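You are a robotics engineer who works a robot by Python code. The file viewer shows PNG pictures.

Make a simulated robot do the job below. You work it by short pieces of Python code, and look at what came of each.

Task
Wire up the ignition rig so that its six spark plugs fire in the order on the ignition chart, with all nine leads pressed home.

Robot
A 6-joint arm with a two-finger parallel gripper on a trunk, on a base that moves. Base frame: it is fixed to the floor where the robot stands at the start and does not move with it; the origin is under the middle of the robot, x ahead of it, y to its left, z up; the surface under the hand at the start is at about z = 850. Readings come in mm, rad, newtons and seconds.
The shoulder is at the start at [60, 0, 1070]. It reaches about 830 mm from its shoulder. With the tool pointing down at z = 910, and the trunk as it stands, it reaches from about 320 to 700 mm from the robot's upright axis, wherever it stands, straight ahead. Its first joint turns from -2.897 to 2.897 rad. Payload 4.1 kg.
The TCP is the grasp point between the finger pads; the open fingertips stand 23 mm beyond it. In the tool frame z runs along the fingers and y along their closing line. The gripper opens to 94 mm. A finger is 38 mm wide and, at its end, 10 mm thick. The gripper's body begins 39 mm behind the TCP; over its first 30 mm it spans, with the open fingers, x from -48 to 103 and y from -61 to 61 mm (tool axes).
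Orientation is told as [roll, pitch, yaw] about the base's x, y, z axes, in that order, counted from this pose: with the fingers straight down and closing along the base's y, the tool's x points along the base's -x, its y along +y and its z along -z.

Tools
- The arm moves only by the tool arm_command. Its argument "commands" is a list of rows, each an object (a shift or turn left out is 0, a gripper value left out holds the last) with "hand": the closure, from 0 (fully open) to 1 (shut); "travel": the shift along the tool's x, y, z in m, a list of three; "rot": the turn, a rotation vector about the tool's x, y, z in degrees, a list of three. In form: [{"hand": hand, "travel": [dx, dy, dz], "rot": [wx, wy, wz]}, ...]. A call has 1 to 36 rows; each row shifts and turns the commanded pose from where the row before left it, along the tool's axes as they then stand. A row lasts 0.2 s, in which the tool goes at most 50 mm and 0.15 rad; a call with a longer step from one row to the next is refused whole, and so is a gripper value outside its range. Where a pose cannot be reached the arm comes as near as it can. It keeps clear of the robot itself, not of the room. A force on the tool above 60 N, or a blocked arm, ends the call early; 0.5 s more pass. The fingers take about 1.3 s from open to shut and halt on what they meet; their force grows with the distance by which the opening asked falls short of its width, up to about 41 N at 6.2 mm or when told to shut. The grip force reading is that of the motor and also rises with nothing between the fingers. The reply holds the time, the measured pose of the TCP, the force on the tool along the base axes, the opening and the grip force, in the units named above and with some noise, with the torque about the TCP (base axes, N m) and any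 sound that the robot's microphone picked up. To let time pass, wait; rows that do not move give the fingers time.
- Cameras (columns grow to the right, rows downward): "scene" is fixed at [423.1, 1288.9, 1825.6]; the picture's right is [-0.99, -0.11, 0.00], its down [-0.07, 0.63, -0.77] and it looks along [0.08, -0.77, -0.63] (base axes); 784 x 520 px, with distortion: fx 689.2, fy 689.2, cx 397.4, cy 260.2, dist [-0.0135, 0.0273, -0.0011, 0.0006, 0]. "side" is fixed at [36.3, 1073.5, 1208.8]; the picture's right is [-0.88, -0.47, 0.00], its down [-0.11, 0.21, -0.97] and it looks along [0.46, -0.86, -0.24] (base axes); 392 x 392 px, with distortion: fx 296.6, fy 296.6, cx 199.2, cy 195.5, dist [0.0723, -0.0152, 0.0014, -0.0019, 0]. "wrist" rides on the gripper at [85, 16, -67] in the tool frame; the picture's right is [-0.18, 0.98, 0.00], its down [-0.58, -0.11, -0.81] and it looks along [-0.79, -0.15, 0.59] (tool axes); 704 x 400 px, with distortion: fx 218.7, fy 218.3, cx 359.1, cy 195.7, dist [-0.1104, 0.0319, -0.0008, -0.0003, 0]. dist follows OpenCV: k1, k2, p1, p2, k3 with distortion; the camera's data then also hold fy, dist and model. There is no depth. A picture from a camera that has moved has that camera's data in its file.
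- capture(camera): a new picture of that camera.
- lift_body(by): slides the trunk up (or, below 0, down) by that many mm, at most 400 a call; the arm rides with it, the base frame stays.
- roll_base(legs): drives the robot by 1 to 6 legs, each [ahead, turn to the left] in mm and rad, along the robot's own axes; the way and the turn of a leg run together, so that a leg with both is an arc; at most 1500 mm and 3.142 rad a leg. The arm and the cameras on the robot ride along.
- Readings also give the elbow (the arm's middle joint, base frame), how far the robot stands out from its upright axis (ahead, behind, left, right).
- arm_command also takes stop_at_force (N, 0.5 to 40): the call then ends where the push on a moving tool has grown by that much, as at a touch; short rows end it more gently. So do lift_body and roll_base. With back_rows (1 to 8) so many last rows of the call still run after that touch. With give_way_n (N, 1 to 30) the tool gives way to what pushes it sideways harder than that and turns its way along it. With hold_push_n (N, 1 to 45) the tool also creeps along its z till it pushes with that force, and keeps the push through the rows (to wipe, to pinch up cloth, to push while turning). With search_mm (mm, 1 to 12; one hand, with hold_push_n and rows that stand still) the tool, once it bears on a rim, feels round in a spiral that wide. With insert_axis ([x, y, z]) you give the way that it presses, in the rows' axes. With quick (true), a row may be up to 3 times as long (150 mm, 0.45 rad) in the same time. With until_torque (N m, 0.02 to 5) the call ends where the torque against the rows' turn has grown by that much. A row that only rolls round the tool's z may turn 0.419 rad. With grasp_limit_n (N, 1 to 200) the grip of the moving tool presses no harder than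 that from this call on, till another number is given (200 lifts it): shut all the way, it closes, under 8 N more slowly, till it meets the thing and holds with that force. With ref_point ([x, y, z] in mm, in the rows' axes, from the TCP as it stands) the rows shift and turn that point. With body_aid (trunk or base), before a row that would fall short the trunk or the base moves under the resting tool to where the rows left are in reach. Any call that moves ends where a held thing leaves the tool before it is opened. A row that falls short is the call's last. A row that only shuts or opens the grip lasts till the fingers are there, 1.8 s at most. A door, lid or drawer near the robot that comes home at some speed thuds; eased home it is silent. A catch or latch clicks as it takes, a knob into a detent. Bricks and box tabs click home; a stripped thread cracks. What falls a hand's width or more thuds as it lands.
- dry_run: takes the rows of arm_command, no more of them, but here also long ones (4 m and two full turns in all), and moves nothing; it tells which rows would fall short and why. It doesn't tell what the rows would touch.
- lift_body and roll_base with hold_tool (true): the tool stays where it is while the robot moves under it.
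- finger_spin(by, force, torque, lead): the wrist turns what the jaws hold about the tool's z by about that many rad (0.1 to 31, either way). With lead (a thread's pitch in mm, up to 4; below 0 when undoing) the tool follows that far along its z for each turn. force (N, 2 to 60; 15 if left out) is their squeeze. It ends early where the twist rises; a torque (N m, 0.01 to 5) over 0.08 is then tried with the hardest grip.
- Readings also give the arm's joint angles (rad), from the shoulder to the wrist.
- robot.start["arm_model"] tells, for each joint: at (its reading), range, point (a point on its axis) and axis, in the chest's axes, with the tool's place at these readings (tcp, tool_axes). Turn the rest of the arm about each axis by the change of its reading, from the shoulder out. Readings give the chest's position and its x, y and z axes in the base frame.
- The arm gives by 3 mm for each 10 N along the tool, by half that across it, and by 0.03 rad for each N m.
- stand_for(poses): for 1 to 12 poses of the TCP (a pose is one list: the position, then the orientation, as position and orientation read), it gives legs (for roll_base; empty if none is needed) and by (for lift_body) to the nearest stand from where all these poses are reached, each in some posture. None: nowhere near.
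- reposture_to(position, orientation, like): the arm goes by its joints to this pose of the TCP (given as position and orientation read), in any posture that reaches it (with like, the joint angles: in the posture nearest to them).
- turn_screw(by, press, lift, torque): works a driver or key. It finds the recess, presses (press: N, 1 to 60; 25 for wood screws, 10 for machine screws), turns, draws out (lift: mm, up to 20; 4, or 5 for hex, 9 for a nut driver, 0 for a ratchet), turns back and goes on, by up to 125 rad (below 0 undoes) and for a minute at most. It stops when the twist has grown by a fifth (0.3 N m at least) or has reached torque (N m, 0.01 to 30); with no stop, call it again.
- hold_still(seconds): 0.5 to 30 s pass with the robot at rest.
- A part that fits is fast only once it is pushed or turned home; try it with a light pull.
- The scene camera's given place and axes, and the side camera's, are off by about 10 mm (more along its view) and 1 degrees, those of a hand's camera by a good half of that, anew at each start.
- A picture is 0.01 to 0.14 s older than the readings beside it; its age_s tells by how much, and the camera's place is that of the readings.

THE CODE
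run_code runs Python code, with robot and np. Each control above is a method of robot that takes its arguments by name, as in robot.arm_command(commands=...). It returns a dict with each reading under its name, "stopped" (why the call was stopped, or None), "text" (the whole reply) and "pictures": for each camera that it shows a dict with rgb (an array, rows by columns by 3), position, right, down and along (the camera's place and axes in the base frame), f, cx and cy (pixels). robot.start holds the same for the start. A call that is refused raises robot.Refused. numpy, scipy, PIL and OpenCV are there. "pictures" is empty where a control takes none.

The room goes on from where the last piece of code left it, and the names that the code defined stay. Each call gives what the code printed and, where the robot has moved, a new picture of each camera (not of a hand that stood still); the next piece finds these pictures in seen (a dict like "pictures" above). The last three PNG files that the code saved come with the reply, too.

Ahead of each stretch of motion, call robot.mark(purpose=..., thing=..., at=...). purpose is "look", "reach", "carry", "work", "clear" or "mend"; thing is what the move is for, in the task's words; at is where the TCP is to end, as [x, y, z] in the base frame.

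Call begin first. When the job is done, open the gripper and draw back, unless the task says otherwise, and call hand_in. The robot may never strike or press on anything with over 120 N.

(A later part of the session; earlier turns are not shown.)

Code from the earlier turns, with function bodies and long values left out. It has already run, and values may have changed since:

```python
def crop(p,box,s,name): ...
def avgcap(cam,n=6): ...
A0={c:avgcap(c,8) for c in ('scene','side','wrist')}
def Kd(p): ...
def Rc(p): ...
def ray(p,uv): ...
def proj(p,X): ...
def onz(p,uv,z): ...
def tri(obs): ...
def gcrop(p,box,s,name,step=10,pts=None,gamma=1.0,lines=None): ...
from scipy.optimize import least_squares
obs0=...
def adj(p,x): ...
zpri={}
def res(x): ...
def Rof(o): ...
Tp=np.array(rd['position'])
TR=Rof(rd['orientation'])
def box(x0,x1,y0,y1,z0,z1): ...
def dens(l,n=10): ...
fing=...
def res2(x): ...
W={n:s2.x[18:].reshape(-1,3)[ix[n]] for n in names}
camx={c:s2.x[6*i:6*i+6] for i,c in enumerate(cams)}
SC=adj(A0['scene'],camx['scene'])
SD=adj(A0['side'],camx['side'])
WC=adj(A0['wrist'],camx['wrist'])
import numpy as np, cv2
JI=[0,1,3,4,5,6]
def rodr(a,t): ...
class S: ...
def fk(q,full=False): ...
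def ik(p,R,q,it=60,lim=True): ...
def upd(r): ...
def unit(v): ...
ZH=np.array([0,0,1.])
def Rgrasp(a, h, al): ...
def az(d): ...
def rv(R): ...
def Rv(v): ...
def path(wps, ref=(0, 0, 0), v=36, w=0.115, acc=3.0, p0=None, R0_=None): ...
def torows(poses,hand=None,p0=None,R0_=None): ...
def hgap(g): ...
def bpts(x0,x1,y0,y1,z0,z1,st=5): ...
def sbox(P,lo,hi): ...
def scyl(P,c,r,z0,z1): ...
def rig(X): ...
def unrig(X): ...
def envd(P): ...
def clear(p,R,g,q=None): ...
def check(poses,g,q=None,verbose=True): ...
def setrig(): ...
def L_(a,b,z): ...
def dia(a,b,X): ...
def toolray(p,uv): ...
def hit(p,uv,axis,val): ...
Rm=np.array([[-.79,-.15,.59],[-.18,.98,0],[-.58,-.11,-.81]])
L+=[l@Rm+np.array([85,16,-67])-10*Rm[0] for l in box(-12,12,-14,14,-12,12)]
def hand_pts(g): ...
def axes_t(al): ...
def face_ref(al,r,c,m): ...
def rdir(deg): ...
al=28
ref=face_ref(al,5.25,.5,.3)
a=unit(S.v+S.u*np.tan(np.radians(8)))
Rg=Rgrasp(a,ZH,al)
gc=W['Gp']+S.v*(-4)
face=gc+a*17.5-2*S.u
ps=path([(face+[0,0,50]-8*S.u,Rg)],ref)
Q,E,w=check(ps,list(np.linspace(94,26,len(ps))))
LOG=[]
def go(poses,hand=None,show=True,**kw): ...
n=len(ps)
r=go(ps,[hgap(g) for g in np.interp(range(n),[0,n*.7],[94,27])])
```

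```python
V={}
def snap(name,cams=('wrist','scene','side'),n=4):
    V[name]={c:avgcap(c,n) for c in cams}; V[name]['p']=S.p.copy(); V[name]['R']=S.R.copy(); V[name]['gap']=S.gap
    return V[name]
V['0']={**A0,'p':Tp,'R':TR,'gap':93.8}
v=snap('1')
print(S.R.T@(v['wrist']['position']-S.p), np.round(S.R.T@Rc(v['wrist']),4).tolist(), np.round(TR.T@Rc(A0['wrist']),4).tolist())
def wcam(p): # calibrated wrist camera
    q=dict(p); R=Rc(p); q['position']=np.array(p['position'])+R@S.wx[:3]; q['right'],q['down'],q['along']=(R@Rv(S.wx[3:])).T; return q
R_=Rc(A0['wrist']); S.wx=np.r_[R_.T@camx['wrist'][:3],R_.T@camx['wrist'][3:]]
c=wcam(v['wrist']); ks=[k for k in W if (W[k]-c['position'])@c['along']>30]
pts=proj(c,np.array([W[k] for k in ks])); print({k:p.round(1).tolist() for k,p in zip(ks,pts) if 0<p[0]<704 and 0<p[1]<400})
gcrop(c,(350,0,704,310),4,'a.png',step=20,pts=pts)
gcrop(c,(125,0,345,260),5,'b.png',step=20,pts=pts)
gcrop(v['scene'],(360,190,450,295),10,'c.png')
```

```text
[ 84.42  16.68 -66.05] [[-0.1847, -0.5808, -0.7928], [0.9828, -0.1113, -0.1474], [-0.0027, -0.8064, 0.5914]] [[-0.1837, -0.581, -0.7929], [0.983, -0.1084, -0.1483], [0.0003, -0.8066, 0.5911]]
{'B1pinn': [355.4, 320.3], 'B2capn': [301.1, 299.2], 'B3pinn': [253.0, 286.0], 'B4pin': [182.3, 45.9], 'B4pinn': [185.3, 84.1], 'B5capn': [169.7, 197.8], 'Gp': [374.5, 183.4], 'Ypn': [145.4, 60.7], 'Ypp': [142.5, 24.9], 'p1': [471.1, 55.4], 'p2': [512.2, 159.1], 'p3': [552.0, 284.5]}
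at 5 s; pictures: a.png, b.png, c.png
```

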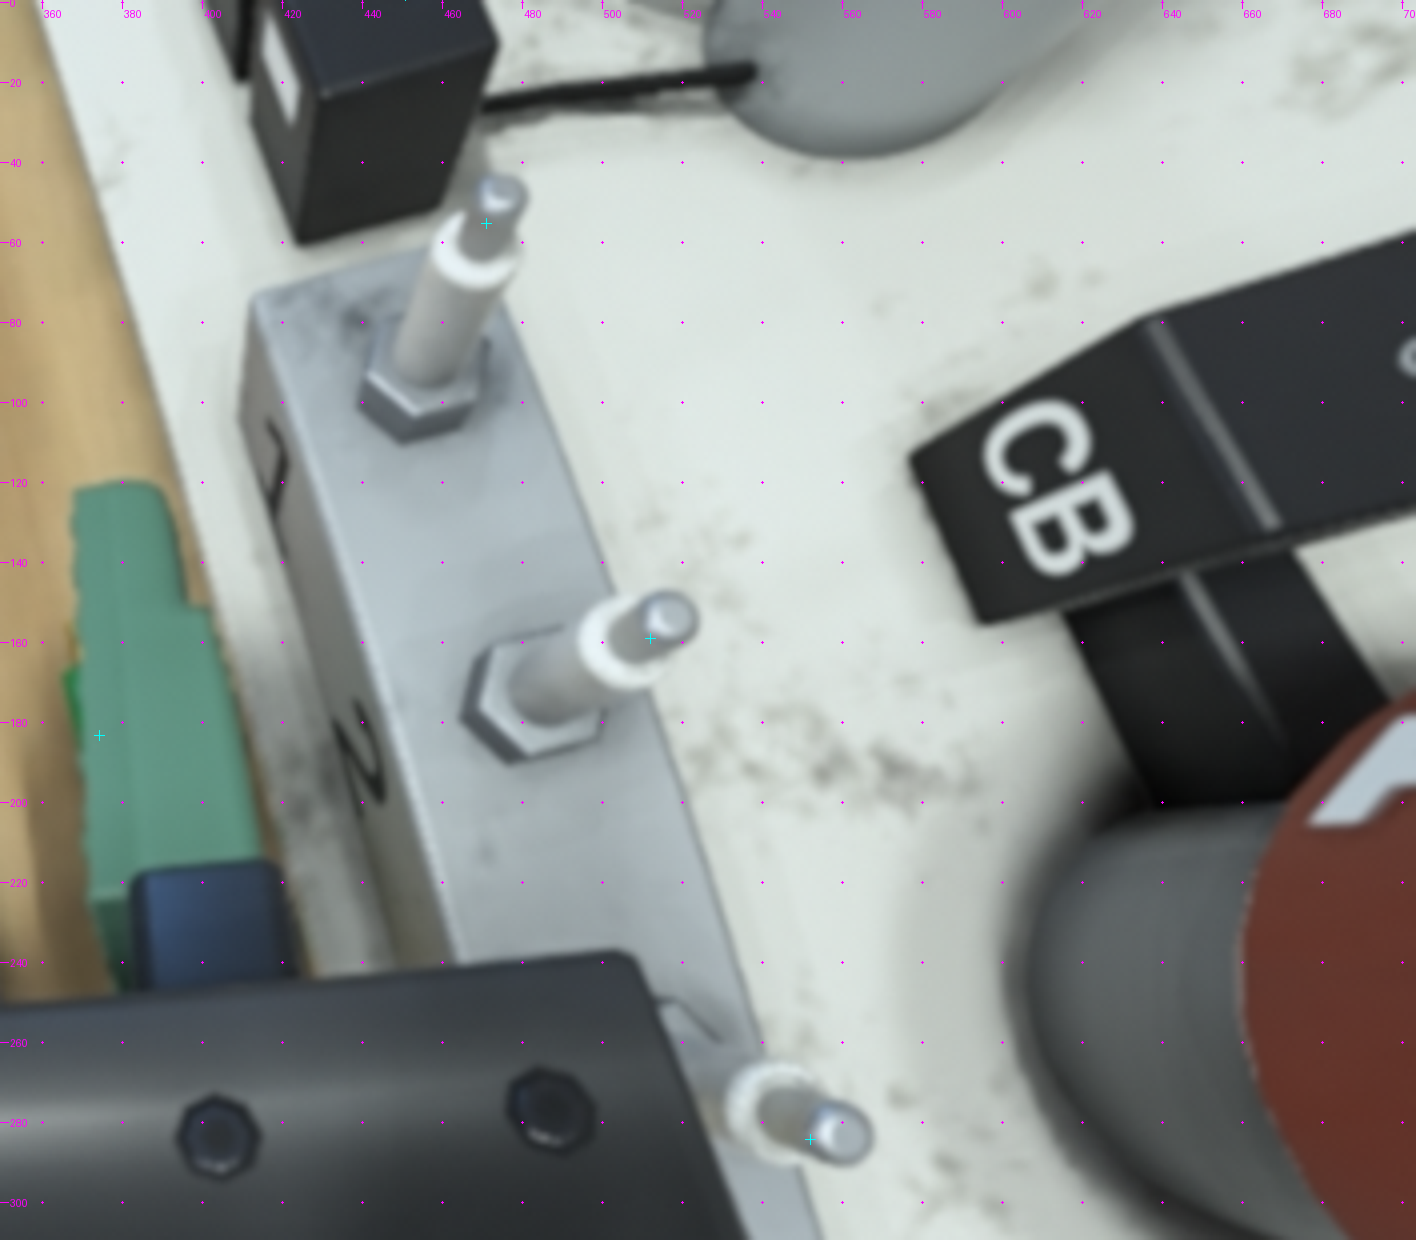

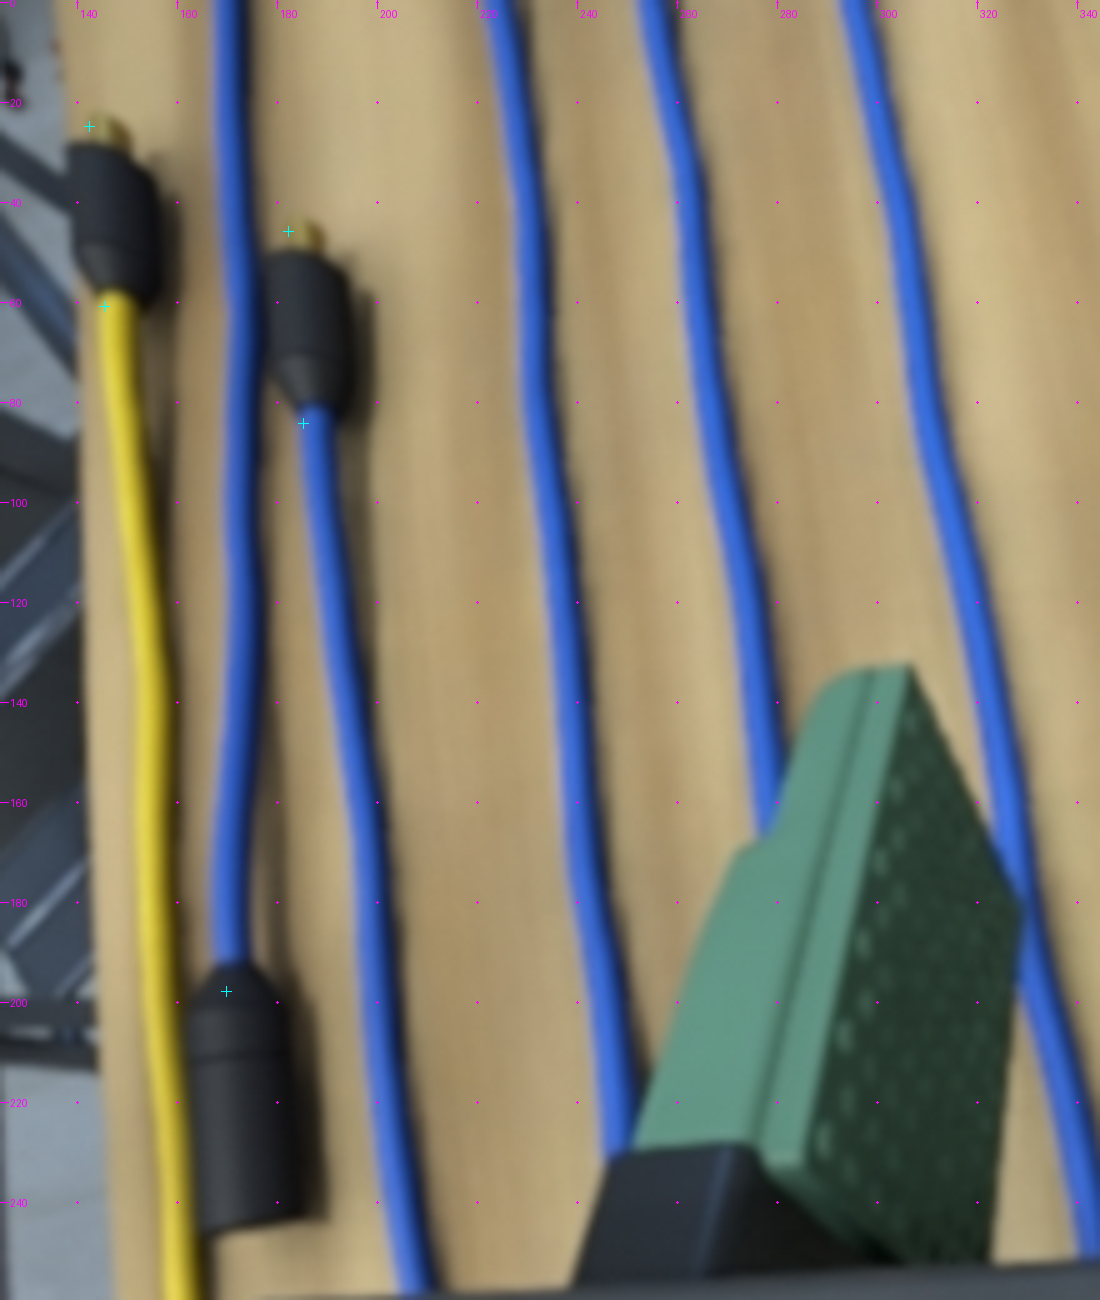

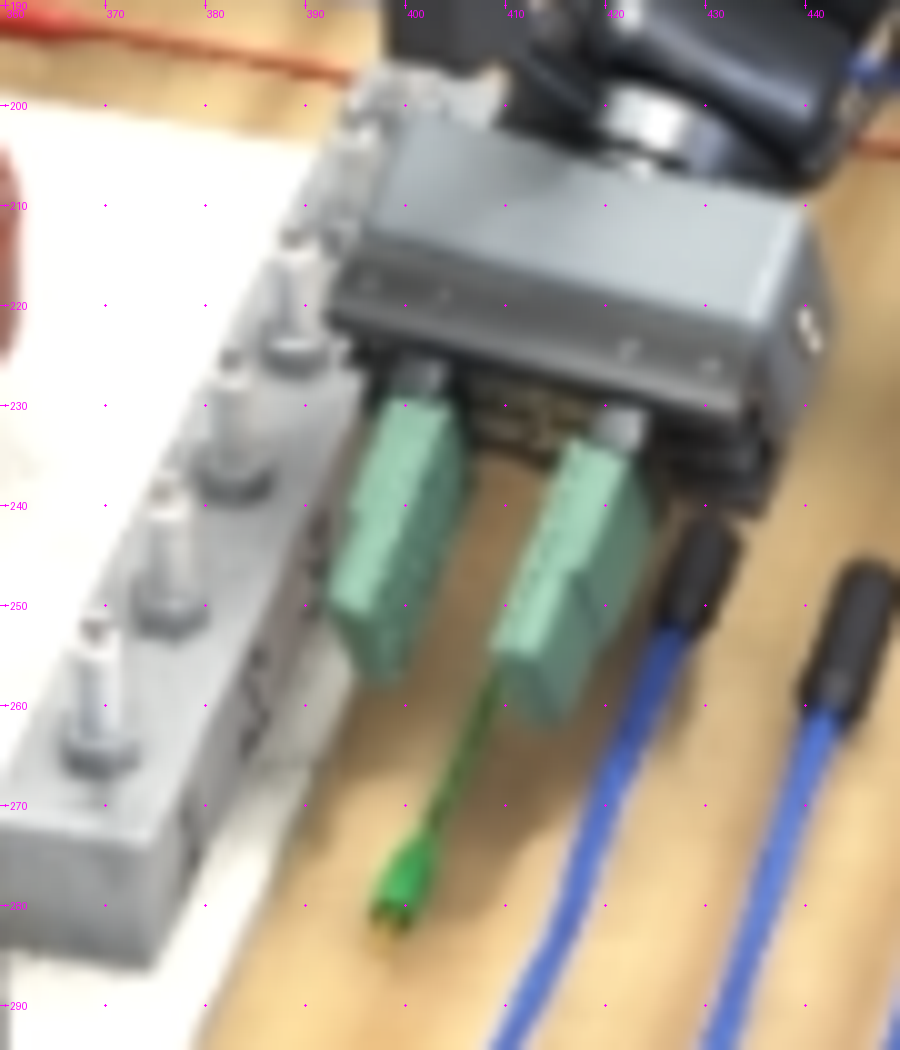

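```python
OBS={}  # (view,cam)->{name:(u,v[,sigma])}
for c in obs0: OBS[('0',c)]={(k+'s' if k[0]=='p' and k[1].isdigit() else k):x for k,x in obs0[c].items()}
OBS[('0','scene')].update({'CBt_np':(330.2,252.3),'CBb_np':(330,265),'CBt_fp':(316,250.3),'rt_np':(374.5,273),'rt_fp':(357.8,271.2),'rb_np':(374.8,286.4),'mt_fm':(345.7,279.7),'mt_nm':(359.5,282)})
OBS[('0','wrist')].update({'rb_np':(343.3,156),'rt_np':(344.3,166),'mb_nm':(357.7,162.3),'mt_fm':(357.7,180.5),'CBb_np':(332,186.2),'CBt_fp':(332.5,202.2)})
OBS[('1','wrist')]={'p1':(475.3,48.3),'p2':(516.8,154.2),'p3':(560.5,282.8),'CBt_np':(637,78.5),'CBt_nm':(669,135.5),'CBb_np':(577,113.5),'CBb_nm':(595,155.5),'mt_nm':(430.5,23),'mt_fm':(474,11),'mb_nm':(424,60.5),'rt_np':(413,74),'rb_np':(409.3,104),
  'Ypn':(147.8,59.3,1.5),'B4pinn':(187.7,82,1.5),'B5capn':(170.7,193.5,1.5),'CB':(704.5,88.5,1.5),'p1c':(468,61.3),'p2c':(505.7,159.8),'p3c':(543.5,277.8)}
FOBS={('0',c):fing[c] for c in fing}
FOBS[('1','wrist')]=[((19,-13.65,23),(306.5,132.2)),((-19,-13.65,23),(329.3,181.5)),((19,13.65,23),(367.3,122))]
FOBS[('1','scene')]=[((19,-13.65,23),(408.7,254.3)),((19,23.65,23),(392.3,250)),((-19,13.65,23),(399.3,258.3))]
CT=(np.array([84.8,16.8,-66.7]),Rc({'right':[-.1842,.9829,-.0012],'down':[-.5809,-.1098,-.8065],'along':[-.7928,-.1478,.5912]}))
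ZG=[['T%d'%i for i in range(1,7)],['p%ds'%i for i in range(1,7)],['p%d'%i for i in range(1,7)],['p%dc'%i for i in range(1,7)],
    ['12V','plus','minus','CB','CBt_np','CBt_nm','CBt_fp','mt_fm','mt_nm'],['b_pf','b_pn','b_mn','CBb_np','CBb_nm','mb_nm','rb_np'],['rt_np','rt_fp']]
XYG=[['p%d'%i,'p%ds'%i,'p%dc'%i] for i in range(1,7)]+[['CBt_np','CBb_np'],['CBt_nm','CBb_nm'],['mt_nm','mb_nm'],['rt_np','rb_np']]
for i in range(1,7): W['p%ds'%i]=W['p%d'%i].copy(); W['p%dc'%i]=W['p%d'%i]-[0,0,7]
S.cx={'scene':camx['scene'],'side':camx['side']}; S.dv={}
def camof(vn,c,wx=None,cx=None,dv=None):
    p=V[vn][c]
    if c!='wrist': return adj(p,(cx or S.cx)[c])
    wx=S.wx if wx is None else wx; q=dict(p); R=Rc(p); o=np.array(p['position'],float)
    d=(S.dv if dv is None else dv).get(vn)
    if d is not None: o=o+d[:3]; R=Rv(d[3:])@R
    q['position']=o+R@wx[:3]; q['right'],q['down'],q['along']=(R@Rv(wx[3:])).T; return q
def toolof(vn,dv=None):
    p=V[vn]['wrist']; R=Rc(p); o=np.array(p['position'],float); d=(S.dv if dv is None else dv).get(vn)
    if d is not None: o=o+d[:3]; R=Rv(d[3:])@R
    Rt=R@CT[1].T; return o-Rt@CT[0],Rt
def BA(verbose=True,sp=.3,sr=.001):
    nm=sorted({k for o in OBS.values() for k in o}|{k for g in XYG for k in g}); ix={n:i for i,n in enumerate(nm)}
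    for n in nm:
        if n not in W:
            o=[(camof(*k),OBS[k][n][:2]) for k in OBS if n in OBS[k]]
            W[n]=tri(o)[0] if len(o)>1 else onz(o[0][0],o[0][1],880)
    vs=sorted({k[0] for k in list(OBS)+list(FOBS)}); nv=len(vs)
    x0=np.r_[S.wx,S.cx['scene'],S.cx['side'],np.concatenate([S.dv.get(v,np.zeros(6)) for v in vs]),np.concatenate([W[n] for n in nm])]
    def un(x): return x[:6],{'scene':x[6:12],'side':x[12:18]},{v:x[18+6*i:24+6*i] for i,v in enumerate(vs)},x[18+6*nv:].reshape(-1,3)
    pre={k:([ix[n] for n in o],np.array([o[n][:2] for n in o]),np.array([[o[n][2] if len(o[n])>2 else .6] for n in o])) for k,o in OBS.items()}
    def f(x):
        wx,cx,dv,X=un(x); r=[wx/[5,5,10,.01,.01,.01]]+[cx[c]/[10,10,10,.017,.017,.017] for c in cx]+[dv[v]/([sp]*3+[sr]*3) for v in vs]
        for k,(I,U,sg) in pre.items(): r.append(((proj(camof(*k,wx,cx,dv),X[I])-U)/sg).ravel())
        for k,o in FOBS.items():
            p,R=toolof(k[0],dv); r.append((proj(camof(*k,wx,cx,dv),np.array([a for a,b in o])@R.T+p)-np.array([b for a,b in o])).ravel()/.8)
        r.append([(X[ix[n],2]-z-(X[ix['b_pn'],2]-859))/s for n,(z,s) in zpri.items()]); r.append([(X[ix['b_pn'],2]-S.zt-9.5)/S.zts])
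        for g in ZG:
            z=X[[ix[k] for k in g if k in ix],2]; r.append((z-z.mean())/.2)
        for g in XYG:
            z=X[[ix[k] for k in g],:2]; r.append((z-z.mean(0)).ravel()/.15)
        T=X[[ix['T%d'%i] for i in range(1,7)],:2]; c=X[ix['TC'],:2]; r.append((c-T.mean(0))/.2)
        T=T-c; r.append((np.roll(T,1,0)+np.roll(T,-1,0)-T).ravel()/.2); d=np.linalg.norm(T,axis=1); r.append((d-d.mean())/.2)
        P=X[[ix['p%d'%i] for i in range(1,7)],:2]; r.append(np.diff(P,2,axis=0).ravel()/.15)
        return np.concatenate(r)
    sc=np.r_[np.tile([1,1,1,.002,.002,.002],3+nv),np.ones(3*len(nm))]
    s=least_squares(f,x0,loss='soft_l1',f_scale=2,x_scale=sc,max_nfev=30)
    S.wx,S.cx,S.dv,X=un(s.x)
    for n in nm: W[n]=X[ix[n]]
    setrig(); print('cost',round(s.cost,1),'n',len(s.fun),'wx',S.wx*[1,1,1,57.3,57.3,57.3],'cam in tool',CT[0]+CT[1]@S.wx[:3])
    if verbose:
        for k,o in OBS.items():
            e={n:(proj(camof(*k),W[n])-o[n][:2]).round(1).tolist() for n in o}; print(k,{n:x for n,x in e.items() if max(map(abs,x))>1})
        for k,o in FOBS.items():
            p,R=toolof(k[0]); print('F',k,(proj(camof(*k),np.array([a for a,b in o])@R.T+p)-np.array([b for a,b in o])).round(1).tolist())
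        print({v:(d*[1,1,1,57.3,57.3,57.3]).round(2).tolist() for v,d in S.dv.items()})
S.zts=3
BA()
for n in ['Gp','Gm','CB','minus','p1','p1c','p2','b_pn','TC','T1','CBt_np','CBt_nm','CBt_fp','rt_np']: print(n,W[n],rig(W[n]))
print(toolof('1')[0],S.p)
```

```text
cost 54.4 n 489 wx [ 5.37 -1.98 11.37 -0.29  0.17 -0.02] cam in tool [ 75.95  20.61 -58.38]
('0', 'scene') {'CBt_np': [-1.5, 0.2]}
('0', 'side') {'p1s': [0.3, 1.1]}
('0', 'wrist') {'rt_np': [-1.4, 0.5]}
('1', 'wrist') {'CBb_nm': [0.2, 1.6], 'Ypn': [-2.0, -0.1], 'B4pinn': [-1.8, 0.2]}
F ('0', 'wrist') [[-0.3, -0.6], [0.9, 1.1], [-0.3, 0.0], [-1.2, -0.9]]
F ('0', 'scene') [[0.4, -0.1], [0.2, -0.2], [0.6, 0.2]]
F ('0', 'side') [[0.7, -0.1], [0.6, -0.3], [-0.1, -0.1]]
F ('1', 'wrist') [[0.8, -0.7], [1.5, 1.7], [-0.7, -0.2]]
F ('1', 'scene') [[-0.4, -0.4], [-0.3, -0.6], [0.3, -0.2]]
{'0': [0.13, 0.07, -0.02, 0.03, 0.01, 0.03], '1': [-0.14, -0.07, -0.0, -0.0, 0.05, 0.0]}
Gp [546.42 153.25 855.5 ] [-177.15   97.1   855.5 ]
Gm [ 500.89 -110.16  856.47] [-179.48 -170.2   856.47]
CB [720.34 117.1  897.87] [  0.33  89.56 897.87]
minus [645.8  239.54 897.86] [-93.04 198.33 897.86]
p1 [609.83 170.81 937.37] [-117.42  124.68  937.37]
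p1c [609.79 170.94 928.77] [-117.47  124.8   928.77]
p2 [601.68 121.33 937.33] [-117.45   74.54  937.33]
b_pn [621.81 441.04 860.97] [-149.3   393.3   860.97]
TC [705.53  28.78 963.99] [  0.     0.   963.99]
T1 [692.09  64.15 957.18] [-18.98  32.73 957.18]
CBt_np [704.68 136.21 897.84] [-18.22 105.88 897.84]
CBt_nm [699.02 101.78 897.83] [-18.24  70.99 897.83]
CBt_fp [733.89 131.81 897.85] [ 11.33 106.26 897.85]
rt_np [595.84 196.72 897.82] [-135.41  148.    897.82]
[531.64 136.44 929.36] [531.8 136.1 930. ]
at 5 s; pictures: none, as the robot has not moved
```

```python
def sync():
    S.cmdp,S.cmdR=S.p.copy(),S.R.copy()
def syncv(vn):
    S.p,S.R=toolof(vn); sync()
syncv('1')
c=camof('1','wrist'); print(rig(onz(c,(366,167),856.5)))
sc=camof('0','scene'); print(rig(onz(sc,(398.6,281.5),856.5)),rig(onz(sc,(402.3,272.5),856.5)),rig(onz(sc,(397.6,284.3),856.5)))
def envd(P):
    Q=rig(P); w={k:rig(v) for k,v in W.items() if len(k)<6}; o={}
    o['table']=sbox(Q,(w['tc_pn'][0],w['tc_mn'][1],820),(130,w['tc_pn'][1],S.zt))
    o['wall']=135-Q[:,0]
    o['board']=sbox(Q,(w['b_pn'][0],w['b_mn'][1],840),(w['b_pf'][0],w['b_pn'][1],w['b_pn'][2]))
    u=w['p3'][0]; o['rail']=sbox(Q,(u-18,w['p6'][1]-23,850),(u+18,w['p1'][1]+23,w['rt_np'][2]))
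    for i in range(1,7):
        c=w['p%d'%i]; o['p%d'%i]=np.minimum(scyl(Q,c,5.5,880,c[2]-8.5),scyl(Q,c,3,880,c[2])) if 'p%d'%i not in S.done else scyl(Q,c,9,880,c[2]+28)
    for k in ['T1','T2','T3','T4','T5','T6','TC','coil']:
        c=w[k]; o[k]=scyl(Q,c,11,900,c[2])
        if k in S.done: o[k+'boot']=scyl(Q,c,8,900,c[2]+36)
    o['cap']=scyl(Q,w['TC'],57,850,w['T1'][2]-17); o['coilb']=scyl(Q,w['coil'],27,850,w['coil'][2]-20)
    for k in ['12V','plus','minus','CB']:
        c=w[k]; o[k]=sbox(Q,(c[0]-18.5,c[1]-17.5,850),(c[0]+11.5,c[1]+17.5,c[2]))
        if k in S.done: o[k+'plug']=scyl(Q,c,5.5,890,c[2]+28)
    return o
def clear(p,R,g,q=None):
    out=[]; H={k:v@R.T+p for k,v in hand_pts(g).items()}
    for k,P in H.items():
        d={e:x.min() for e,x in envd(P).items()}; e=min(d,key=d.get); out.append((round(float(d[e]),1),k,e))
    if q is not None:
        _,_,ax,pt=fk(q,True); wc=pt[4]
        P=np.r_[np.linspace(wc-25*ax[4],wc+25*ax[4],5),np.linspace(wc,pt[2],8)]
        d={e:x.min()-46 for e,x in envd(P).items()}; e=min(d,key=d.get); out.append((round(float(d[e]),1),'arm',e))
    return out
ref=face_ref(al,5.25,.5,-4.0)
face=unrig([-177.15-2,97.1+13,856.7])+S.u*2.0
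ps=path([(face+[0,0,5],Rg)],ref,v=18,acc=2)
check(ps,27)
for hd in (-5,0,5):
    Ri=Rgrasp(-ZH,rdir(hd),al); p=W['CB']-Ri@ref; print(hd,clear(p,Ri,9))
r=go(ps)
```

```text
[-181.24  108.41  856.5 ]
[-178.36  111.64  856.5 ] [-178.11   80.18  856.5 ] [-178.75  121.14  856.5 ]
rows 5 ikerr 0.0 max dq 0.05 qmin [0.02 0.71 1.86 1.55 1.01 0.52] qmax [0.03 0.83 1.92 1.59 1.02 0.58] end [0.02 0.83 1.86 1.59 1.01 0.52] {'finger': (6.3, 'board', 4), 'body': (5.9, 'rail', 4), 'cam': (63.4, 'p2', 4), 'arm': (27.2, 'p5', 4)}
-5 [(0.7, 'finger', 'CB'), (5.5, 'body', 'T1'), (12.9, 'cam', 'p2')]
0 [(1.9, 'finger', 'CB'), (8.1, 'body', 'T1'), (8.6, 'cam', 'p1')]
5 [(0.7, 'finger', 'CB'), (10.8, 'body', 'T1'), (5.4, 'cam', 'p1')]
t 6.3 p [540.4 143.3 881.8] err [-0.59  1.3  -2.72] [-0.07 -0.2   0.11] F [-0.4  0.3  0.4] M [0.02, -0.02, -0.04] gap 27.3 gf 0.1 q [0.01 0.83 1.87 1.6  1.01 0.51] cz 1070.9 | None ["joints allow a turn about the tool's z of: [2.443, -3.491]"]
at 6 s; pictures: scene, wrist, side
```

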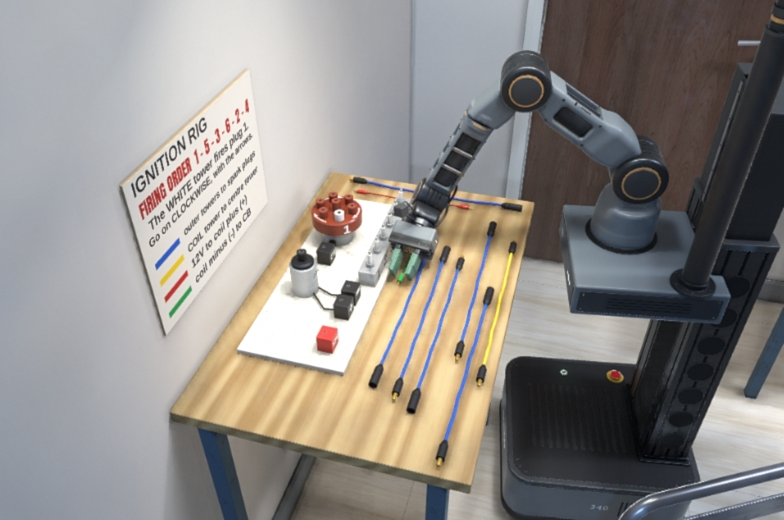

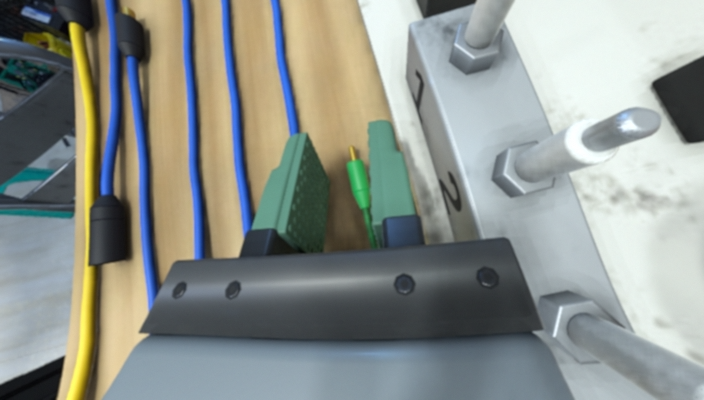

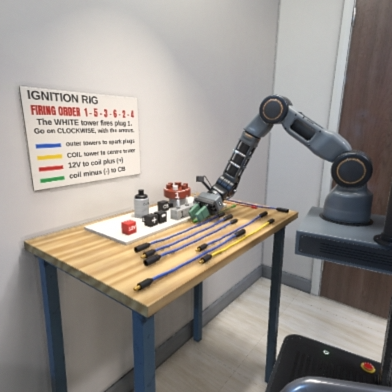

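```python
v=snap('2'); c=camof('2','wrist'); p,R=toolof('2'); print(p,S.p,S.cmdp,np.degrees(rv(R@S.cmdR.T)))
pts=proj(c,np.array([W[k] for k in ['p1c','p2','p2c','rt_np','rb_np','Ypn','B4pinn','B5capn','CBb_np','CBb_nm']]+[p+R@ref]))
gcrop(c,(290,110,420,260),8,'a.png',step=10,pts=pts)
gcrop(c,(390,0,704,220),4,'b.png',step=20,pts=pts)
gcrop(c,(40,0,200,290),4,'c.png',step=20,pts=pts)
```

```text
[539.21 141.06 883.35] [540.4 143.3 881.8] [540.99 142.   884.52] [-0.08 -0.15  0.09]
at 6 s; pictures: a.png, b.png, c.png
```

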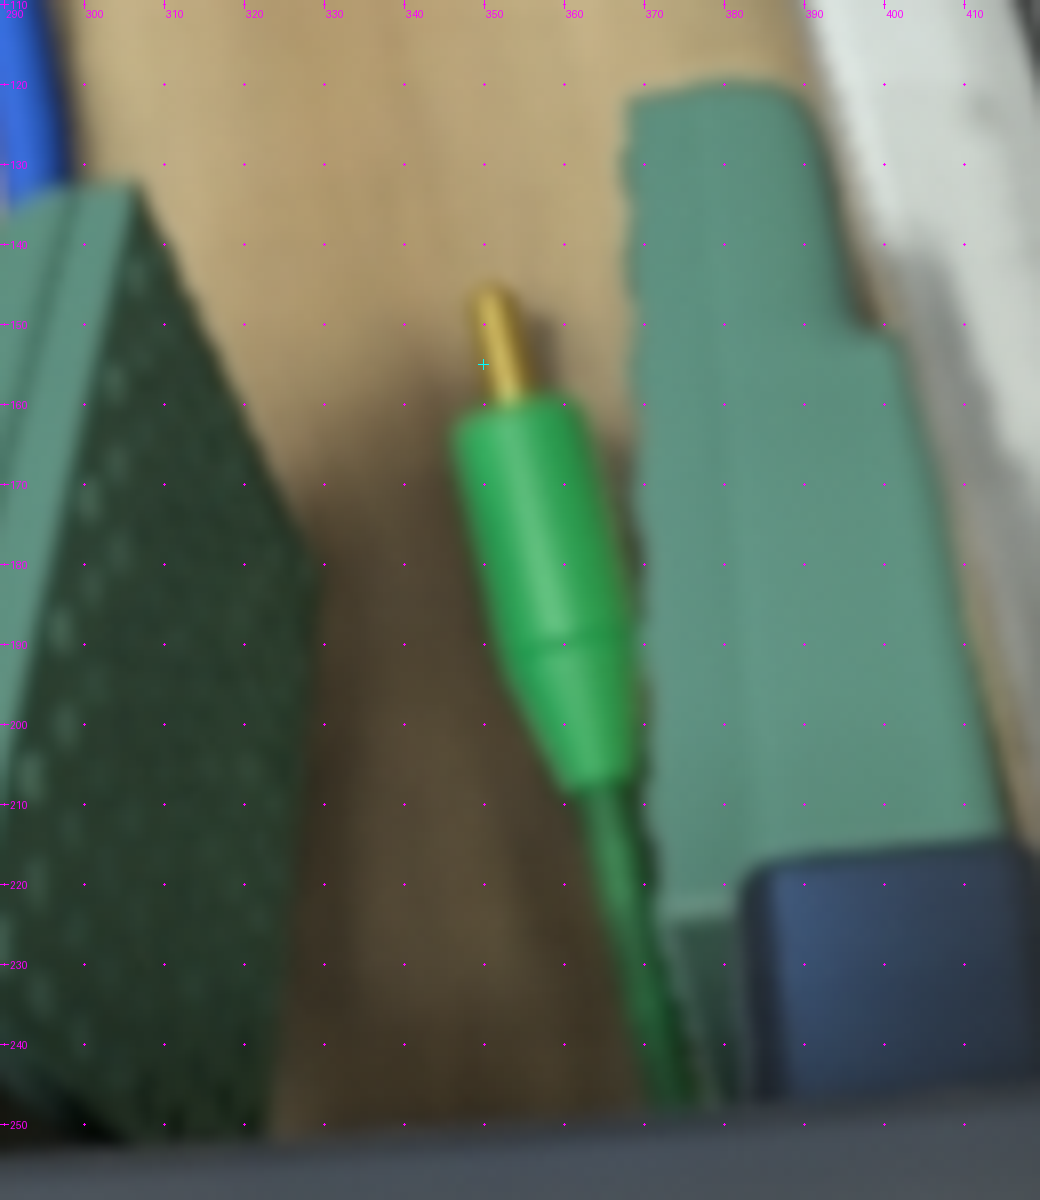

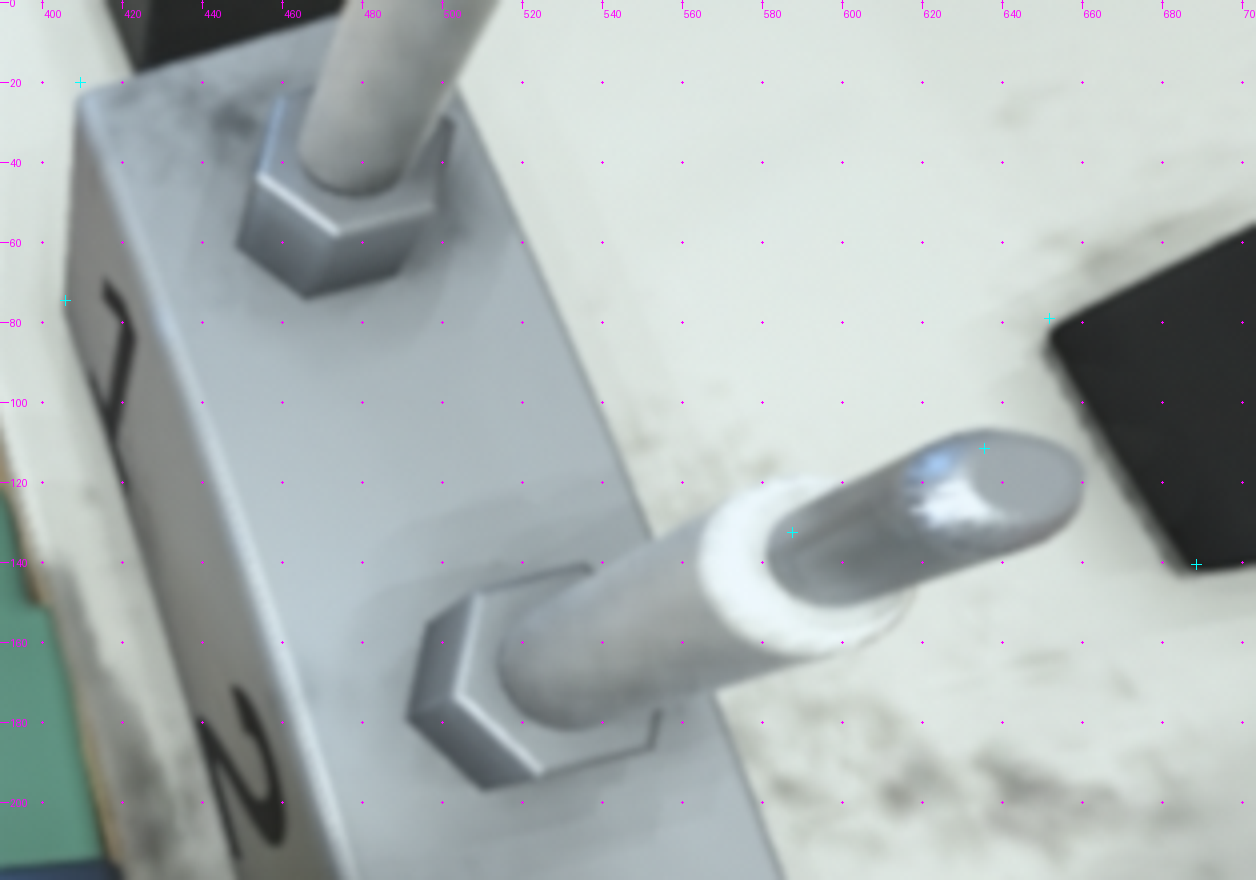

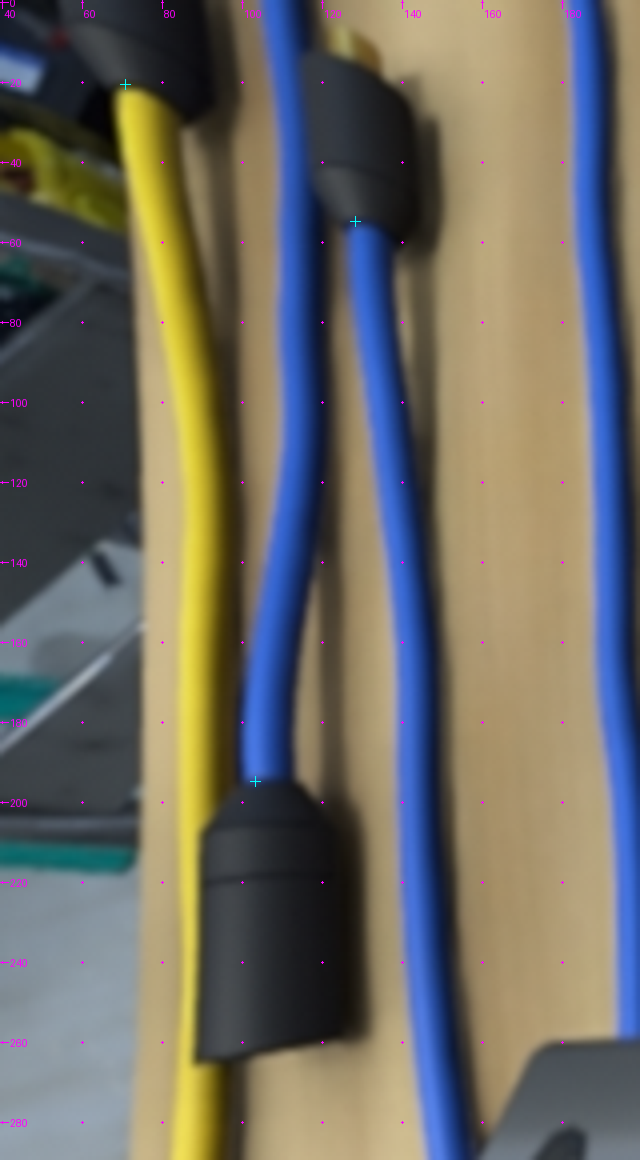

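```python
def tool_from_pic(p):
    Rt=Rc(p)@CT[1].T; return np.array(p['position'])-Rt@CT[0],Rt
print(tool_from_pic(seen['wrist'])[0], tool_from_pic(V['2']['wrist'])[0], 'fk',fk(S.q)[0], 'read',LOG[-1]['position'])
print('fk1',fk(np.array(LOG[0]['joint angles'])[JI])[0],LOG[0]['position'],tool_from_pic(V['1']['wrist'])[0])
r=robot.hold_still(seconds=0.5); print(r['text']); upd(r); print(fk(S.q)[0])
p=robot.capture(camera='wrist')['pictures']['wrist']; print(tool_from_pic(p)[0])
```

```text
[539.21 141.06 883.35] [539.21 141.06 883.35] fk [539.5  143.76 884.44] read [540.4, 143.3, 881.8]
fk1 [530.97 137.98 930.01] [531.8, 136.1, 930.0] [531.87 136.52 929.36]
t: 6.8
position: [540.3, 143.2, 881.9]
orientation: [0.006, 1.082, -1.867]
wrist_force: [-0.6, -1.1, -0.3]
mean force: [0.39, 0.19, -0.02]
moment: [-0.03, 0.01, -0.03]
finger_gap: 27.3
gripper_force: 0.0
joint angles: [0.014, 0.827, 0.0, 1.866, 1.599, 1.007, 0.51]
elbow: [314.6, -2.8, 1255.2]
trunk travel left (down, up): [-500.0, 90.0]
robot x, y, heading: [-0.1, -2.7, -0.002]
stands out: [579.0, 255.0, 276.0, 268.0]
chest position: [-0.4, 1.0, 1070.9]
chest axes: [[1.0, 0.0, 0.0], [0.0, 1.0, -0.0001], [0.0, 0.0001, 1.0]]
[539.41 143.76 884.49]
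[539.1  140.93 883.45]
at 7 s; pictures: scene, wrist, side
```

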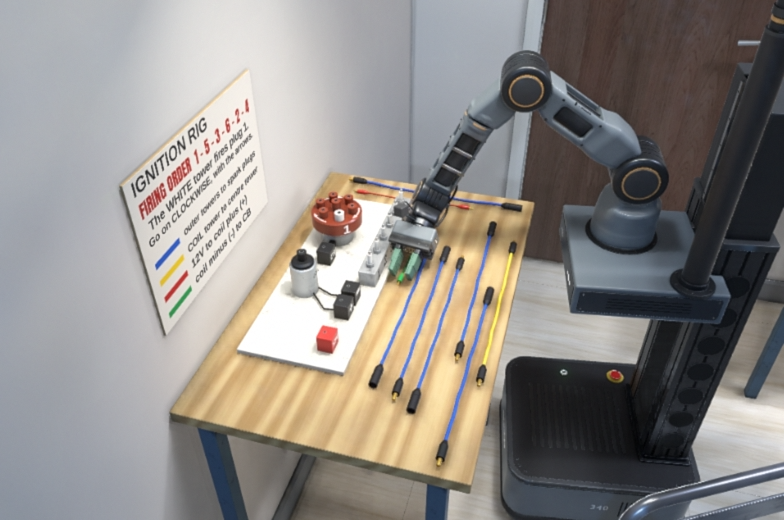

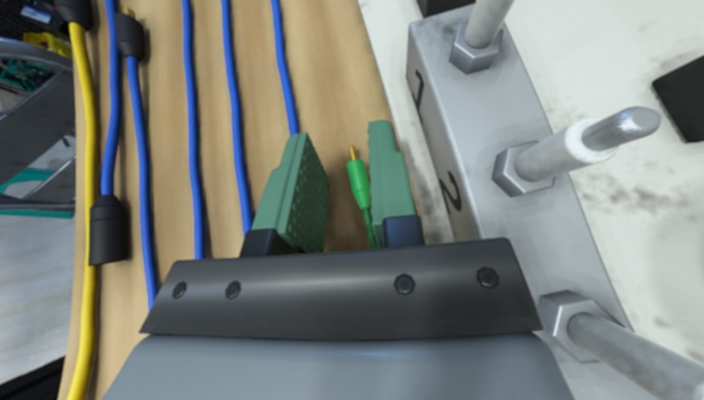

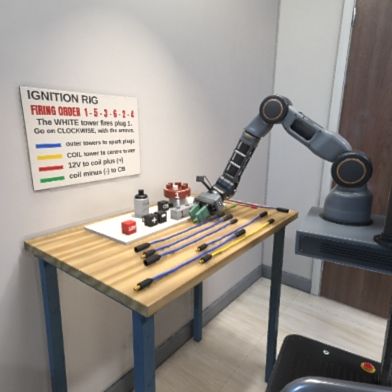

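```python
OBS[('1','wrist')].update({'n1a':(442,94.3),'n1b':(454.3,102.3),'n1c':(451,110),'n1d':(439.3,100.5),'n2a':(469.3,176.3),'n2b':(481.3,188.3),'n2c':(477,190.3),'n2d':(464.7,178),'n2e':(473,160.7),'st1':(564.5,193.5,1),'st2':(555.5,193,1),'Gface':(375,164,3)})
OBS[('2','wrist')]={'n1a':(454.3,43.7),'n1b':(474.3,57.7),'n1c':(466,74),'n1d':(448.3,61),'n2a':(503.5,173.5),'n2b':(524.3,192.5),'n2c':(510.7,196.7),'n2d':(491,179),'n2e':(508.3,148.5),
 'p2':(644,118.5,1.5),'p2c':(591,140.5,1.5),'rt_np':(409,24),'rb_np':(405.5,77),'CBb_np':(651,83.5),'CBb_nm':(685.5,143),'B4pinn':(131.5,56.5,1.5),'B5capn':(106.3,195.5,1.5),'Ypn':(75.5,23,2),'Gface':(353.7,160.3)}
for k in('st1','st2'): OBS[('1','wrist')].pop(k)
W['Gface']=unrig([-178,109,856.5])
V['2']['p']=S.p.copy()
zpri['Gface']=(855,1)
BA(sp=3,sr=.003)
for vn in '012': print(vn,toolof(vn)[0]-V[vn]['p'],tool_from_pic(V[vn]['wrist'])[0]-V[vn]['p'])
```

```text
cost 63.1 n 554 wx [ 5.75 -2.11 11.42 -0.32 -0.02 -0.04] cam in tool [ 75.91  21.   -58.25]
('0', 'scene') {'CBt_np': [-1.4, 0.1]}
('0', 'side') {}
('0', 'wrist') {'rt_np': [-1.3, 0.5]}
('1', 'wrist') {'CBt_nm': [-0.4, -1.9], 'n2d': [0.0, 1.2], 'Gface': [-3.8, 1.5]}
('2', 'wrist') {'B4pinn': [-1.2, 0.5], 'B5capn': [-1.1, 0.7], 'Ypn': [-1.7, 0.2]}
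F ('0', 'wrist') [[-0.2, -0.5], [1.1, 1.2], [-0.4, 0.1], [-1.0, -0.8]]
F ('0', 'scene') [[0.1, -0.0], [0.1, -0.1], [0.2, 0.2]]
F ('0', 'side') [[0.5, -0.1], [0.4, -0.3], [-0.2, -0.0]]
F ('1', 'wrist') [[0.7, -0.6], [1.5, 1.8], [-0.8, -0.1]]
F ('1', 'scene') [[-0.3, -0.7], [-0.3, -0.8], [0.3, -0.4]]
{'0': [1.28, -0.36, -1.63, 0.14, 0.14, 0.04], '1': [-1.51, -0.09, -0.01, -0.06, 0.25, 0.02], '2': [-1.12, 1.48, 0.08, 0.0, 0.03, -0.01]}
0 [ 0.83 -0.02 -1.28] [-0.3   0.11  0.6 ]
1 [-1.92  0.22 -0.63] [ 0.07  0.42 -0.64]
2 [-2.26 -0.64  1.54] [-1.09 -2.14  1.45]
at 7 s; pictures: none, as the robot has not moved
```

```python
def hcam(): # wrist camera in the tool frame
    q=dict(A0['wrist']); q['position']=CT[0]+CT[1]@S.wx[:3]; q['right'],q['down'],q['along']=(CT[1]@Rv(S.wx[3:])).T; return q
BA(False,sp=1.2,sr=.002)
c=camof('2','wrist'); p,R=toolof('2'); at,ht=axes_t(al)
print(p,W['b_pn'],W['Gface'])
for z in (854,856,858):
    X=onz(c,np.array([(350.6,145.2),(353.7,160.3),(360.3,190),(364.5,207.7)]),z); T=(X-p)@R-ref
    print(z,'along',T@at,'up',T@ht,'y',T[:,1],'dia',np.arccos(ray(c,(348.7,177))@ray(c,(365.1,173.4)))*np.linalg.norm(X[1:3].mean(0)-c['position']))
print('corner z',(p+R@[-19,0,23])[2])
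```

```text
cost 65.7 n 554 wx [ 5.73 -2.04 11.36 -0.3  -0.01 -0.02] cam in tool [ 75.92  20.97 -58.35]
[539.05 141.9  883.56] [621.27 439.62 860.71] [547.25 163.64 856.74]
854 along [  8.57  -1.16 -19.51 -30.03] up [-6.72 -6.73 -6.74 -6.75] y [-0.31  0.78  3.14  4.64] dia 9.87738728315872
856 along [  7.77  -1.81 -19.86 -30.21] up [-4.73 -4.73 -4.75 -4.75] y [0.03 1.11 3.43 4.91] dia 9.718148022197486
858 along [  6.96  -2.45 -20.2  -30.39] up [-2.73 -2.73 -2.75 -2.75] y [0.38 1.43 3.71 5.17] dia 9.558908761236253
corner z 855.9830615871217
at 7 s; pictures: none, as the robot has not moved
```

```python
def rel(d,n=1,R=None):
    R=S.cmdR if R is None else R
    return [(S.cmdp+np.array(d,float)*(i+1)/n,R) for i in range(n)]
sync()
d=-1.6*(S.R@at)+1.5*S.R[:,1]
ps=[(S.p+d*min(1,(i+1)/2)-ZH*(i+1)*1.0,S.R) for i in range(9)]
r=go(ps,stop_at_force=2.5)
print('corner z',(S.p+S.R@[-19,0,23])[2]); print(r['text'])
```

```text
t 9.1 p [541.9 141.3 876.6] err [0.64 0.07 3.7 ] [0. 0. 0.] F [ 1.  -0.1  1.2] M [0.0, -0.01, -0.04] gap 27.3 gf 0.0 q [0.02 0.85 1.85 1.6  1.01 0.5 ] cz 1070.9 | stopped in row 9: the force on the tool changed by as much as was asked; the commanded pose now lies on the row's line, as far along as the tool got ["joints allow a turn about the tool's z of: [2.443, -3.491]", "stopped in row 9: the force on the tool changed by as much as was asked; the commanded pose now lies on the row's line, as far along as the tool got"]
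corner z 849.0251584535534
t: 9.1
position: [541.9, 141.3, 876.6]
orientation: [0.006, 1.082, -1.867]
wrist_force: [1.0, -0.1, 1.2]
moment: [0.0, -0.01, -0.04]
finger_gap: 27.3
gripper_force: 0.0
joint angles: [0.017, 0.846, 0.0, 1.854, 1.6, 1.009, 0.503]
elbow: [320.1, -6.5, 1248.8]
joints allow a turn about the tool's z of: [2.443, -3.491]
trunk travel left (down, up): [-500.0, 90.0]
robot x, y, heading: [-0.1, -2.7, -0.002]
stands out: [581.0, 255.0, 276.0, 268.0]
chest position: [-0.4, 1.0, 1070.9]
chest axes: [[1.0, 0.0, 0.0], [0.0, 1.0, 0.0], [0.0, 0.0, 1.0]]
stopped in row 9: the force on the tool changed by as much as was asked; the commanded pose now lies on the row's line, as far along as the tool got
at 9 s; pictures: scene, wrist, side
```

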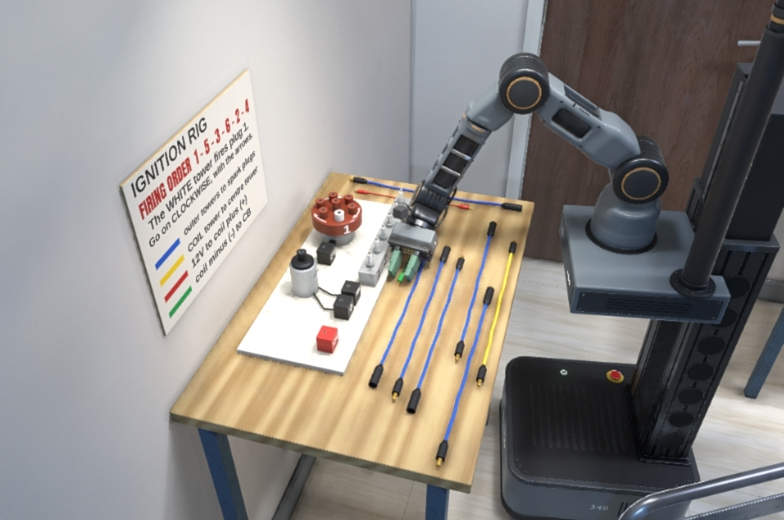

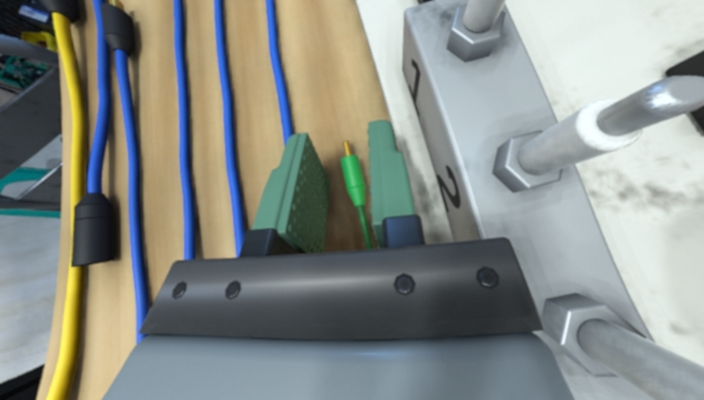

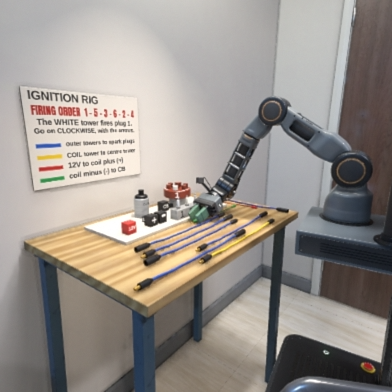

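```python
def grip(h,**kw):
    r=robot.arm_command(commands=[{'hand':h}],**kw); upd(r); LOG.append(r)
    print('gap',S.gap,'gf',r['gripper_force'],'F',S.F,'p',S.p,r['stopped'],[l for l in r['text'].split('\n')[15:] if 'chest' not in l]); return r
r=grip(1.0)
v=snap('3',('wrist',)); H=hcam()
gcrop(v['wrist'],(290,110,420,260),8,'a.png',step=10,pts=proj(H,np.array([ref,ref+10*at,ref-18*at])))
```

```text
gap 9.1 gf 40.5 F [-1.  -0.5  0.4] p [541.5 141.4 876.6] None []
at 10 s; pictures: scene, wrist, side, a.png
```

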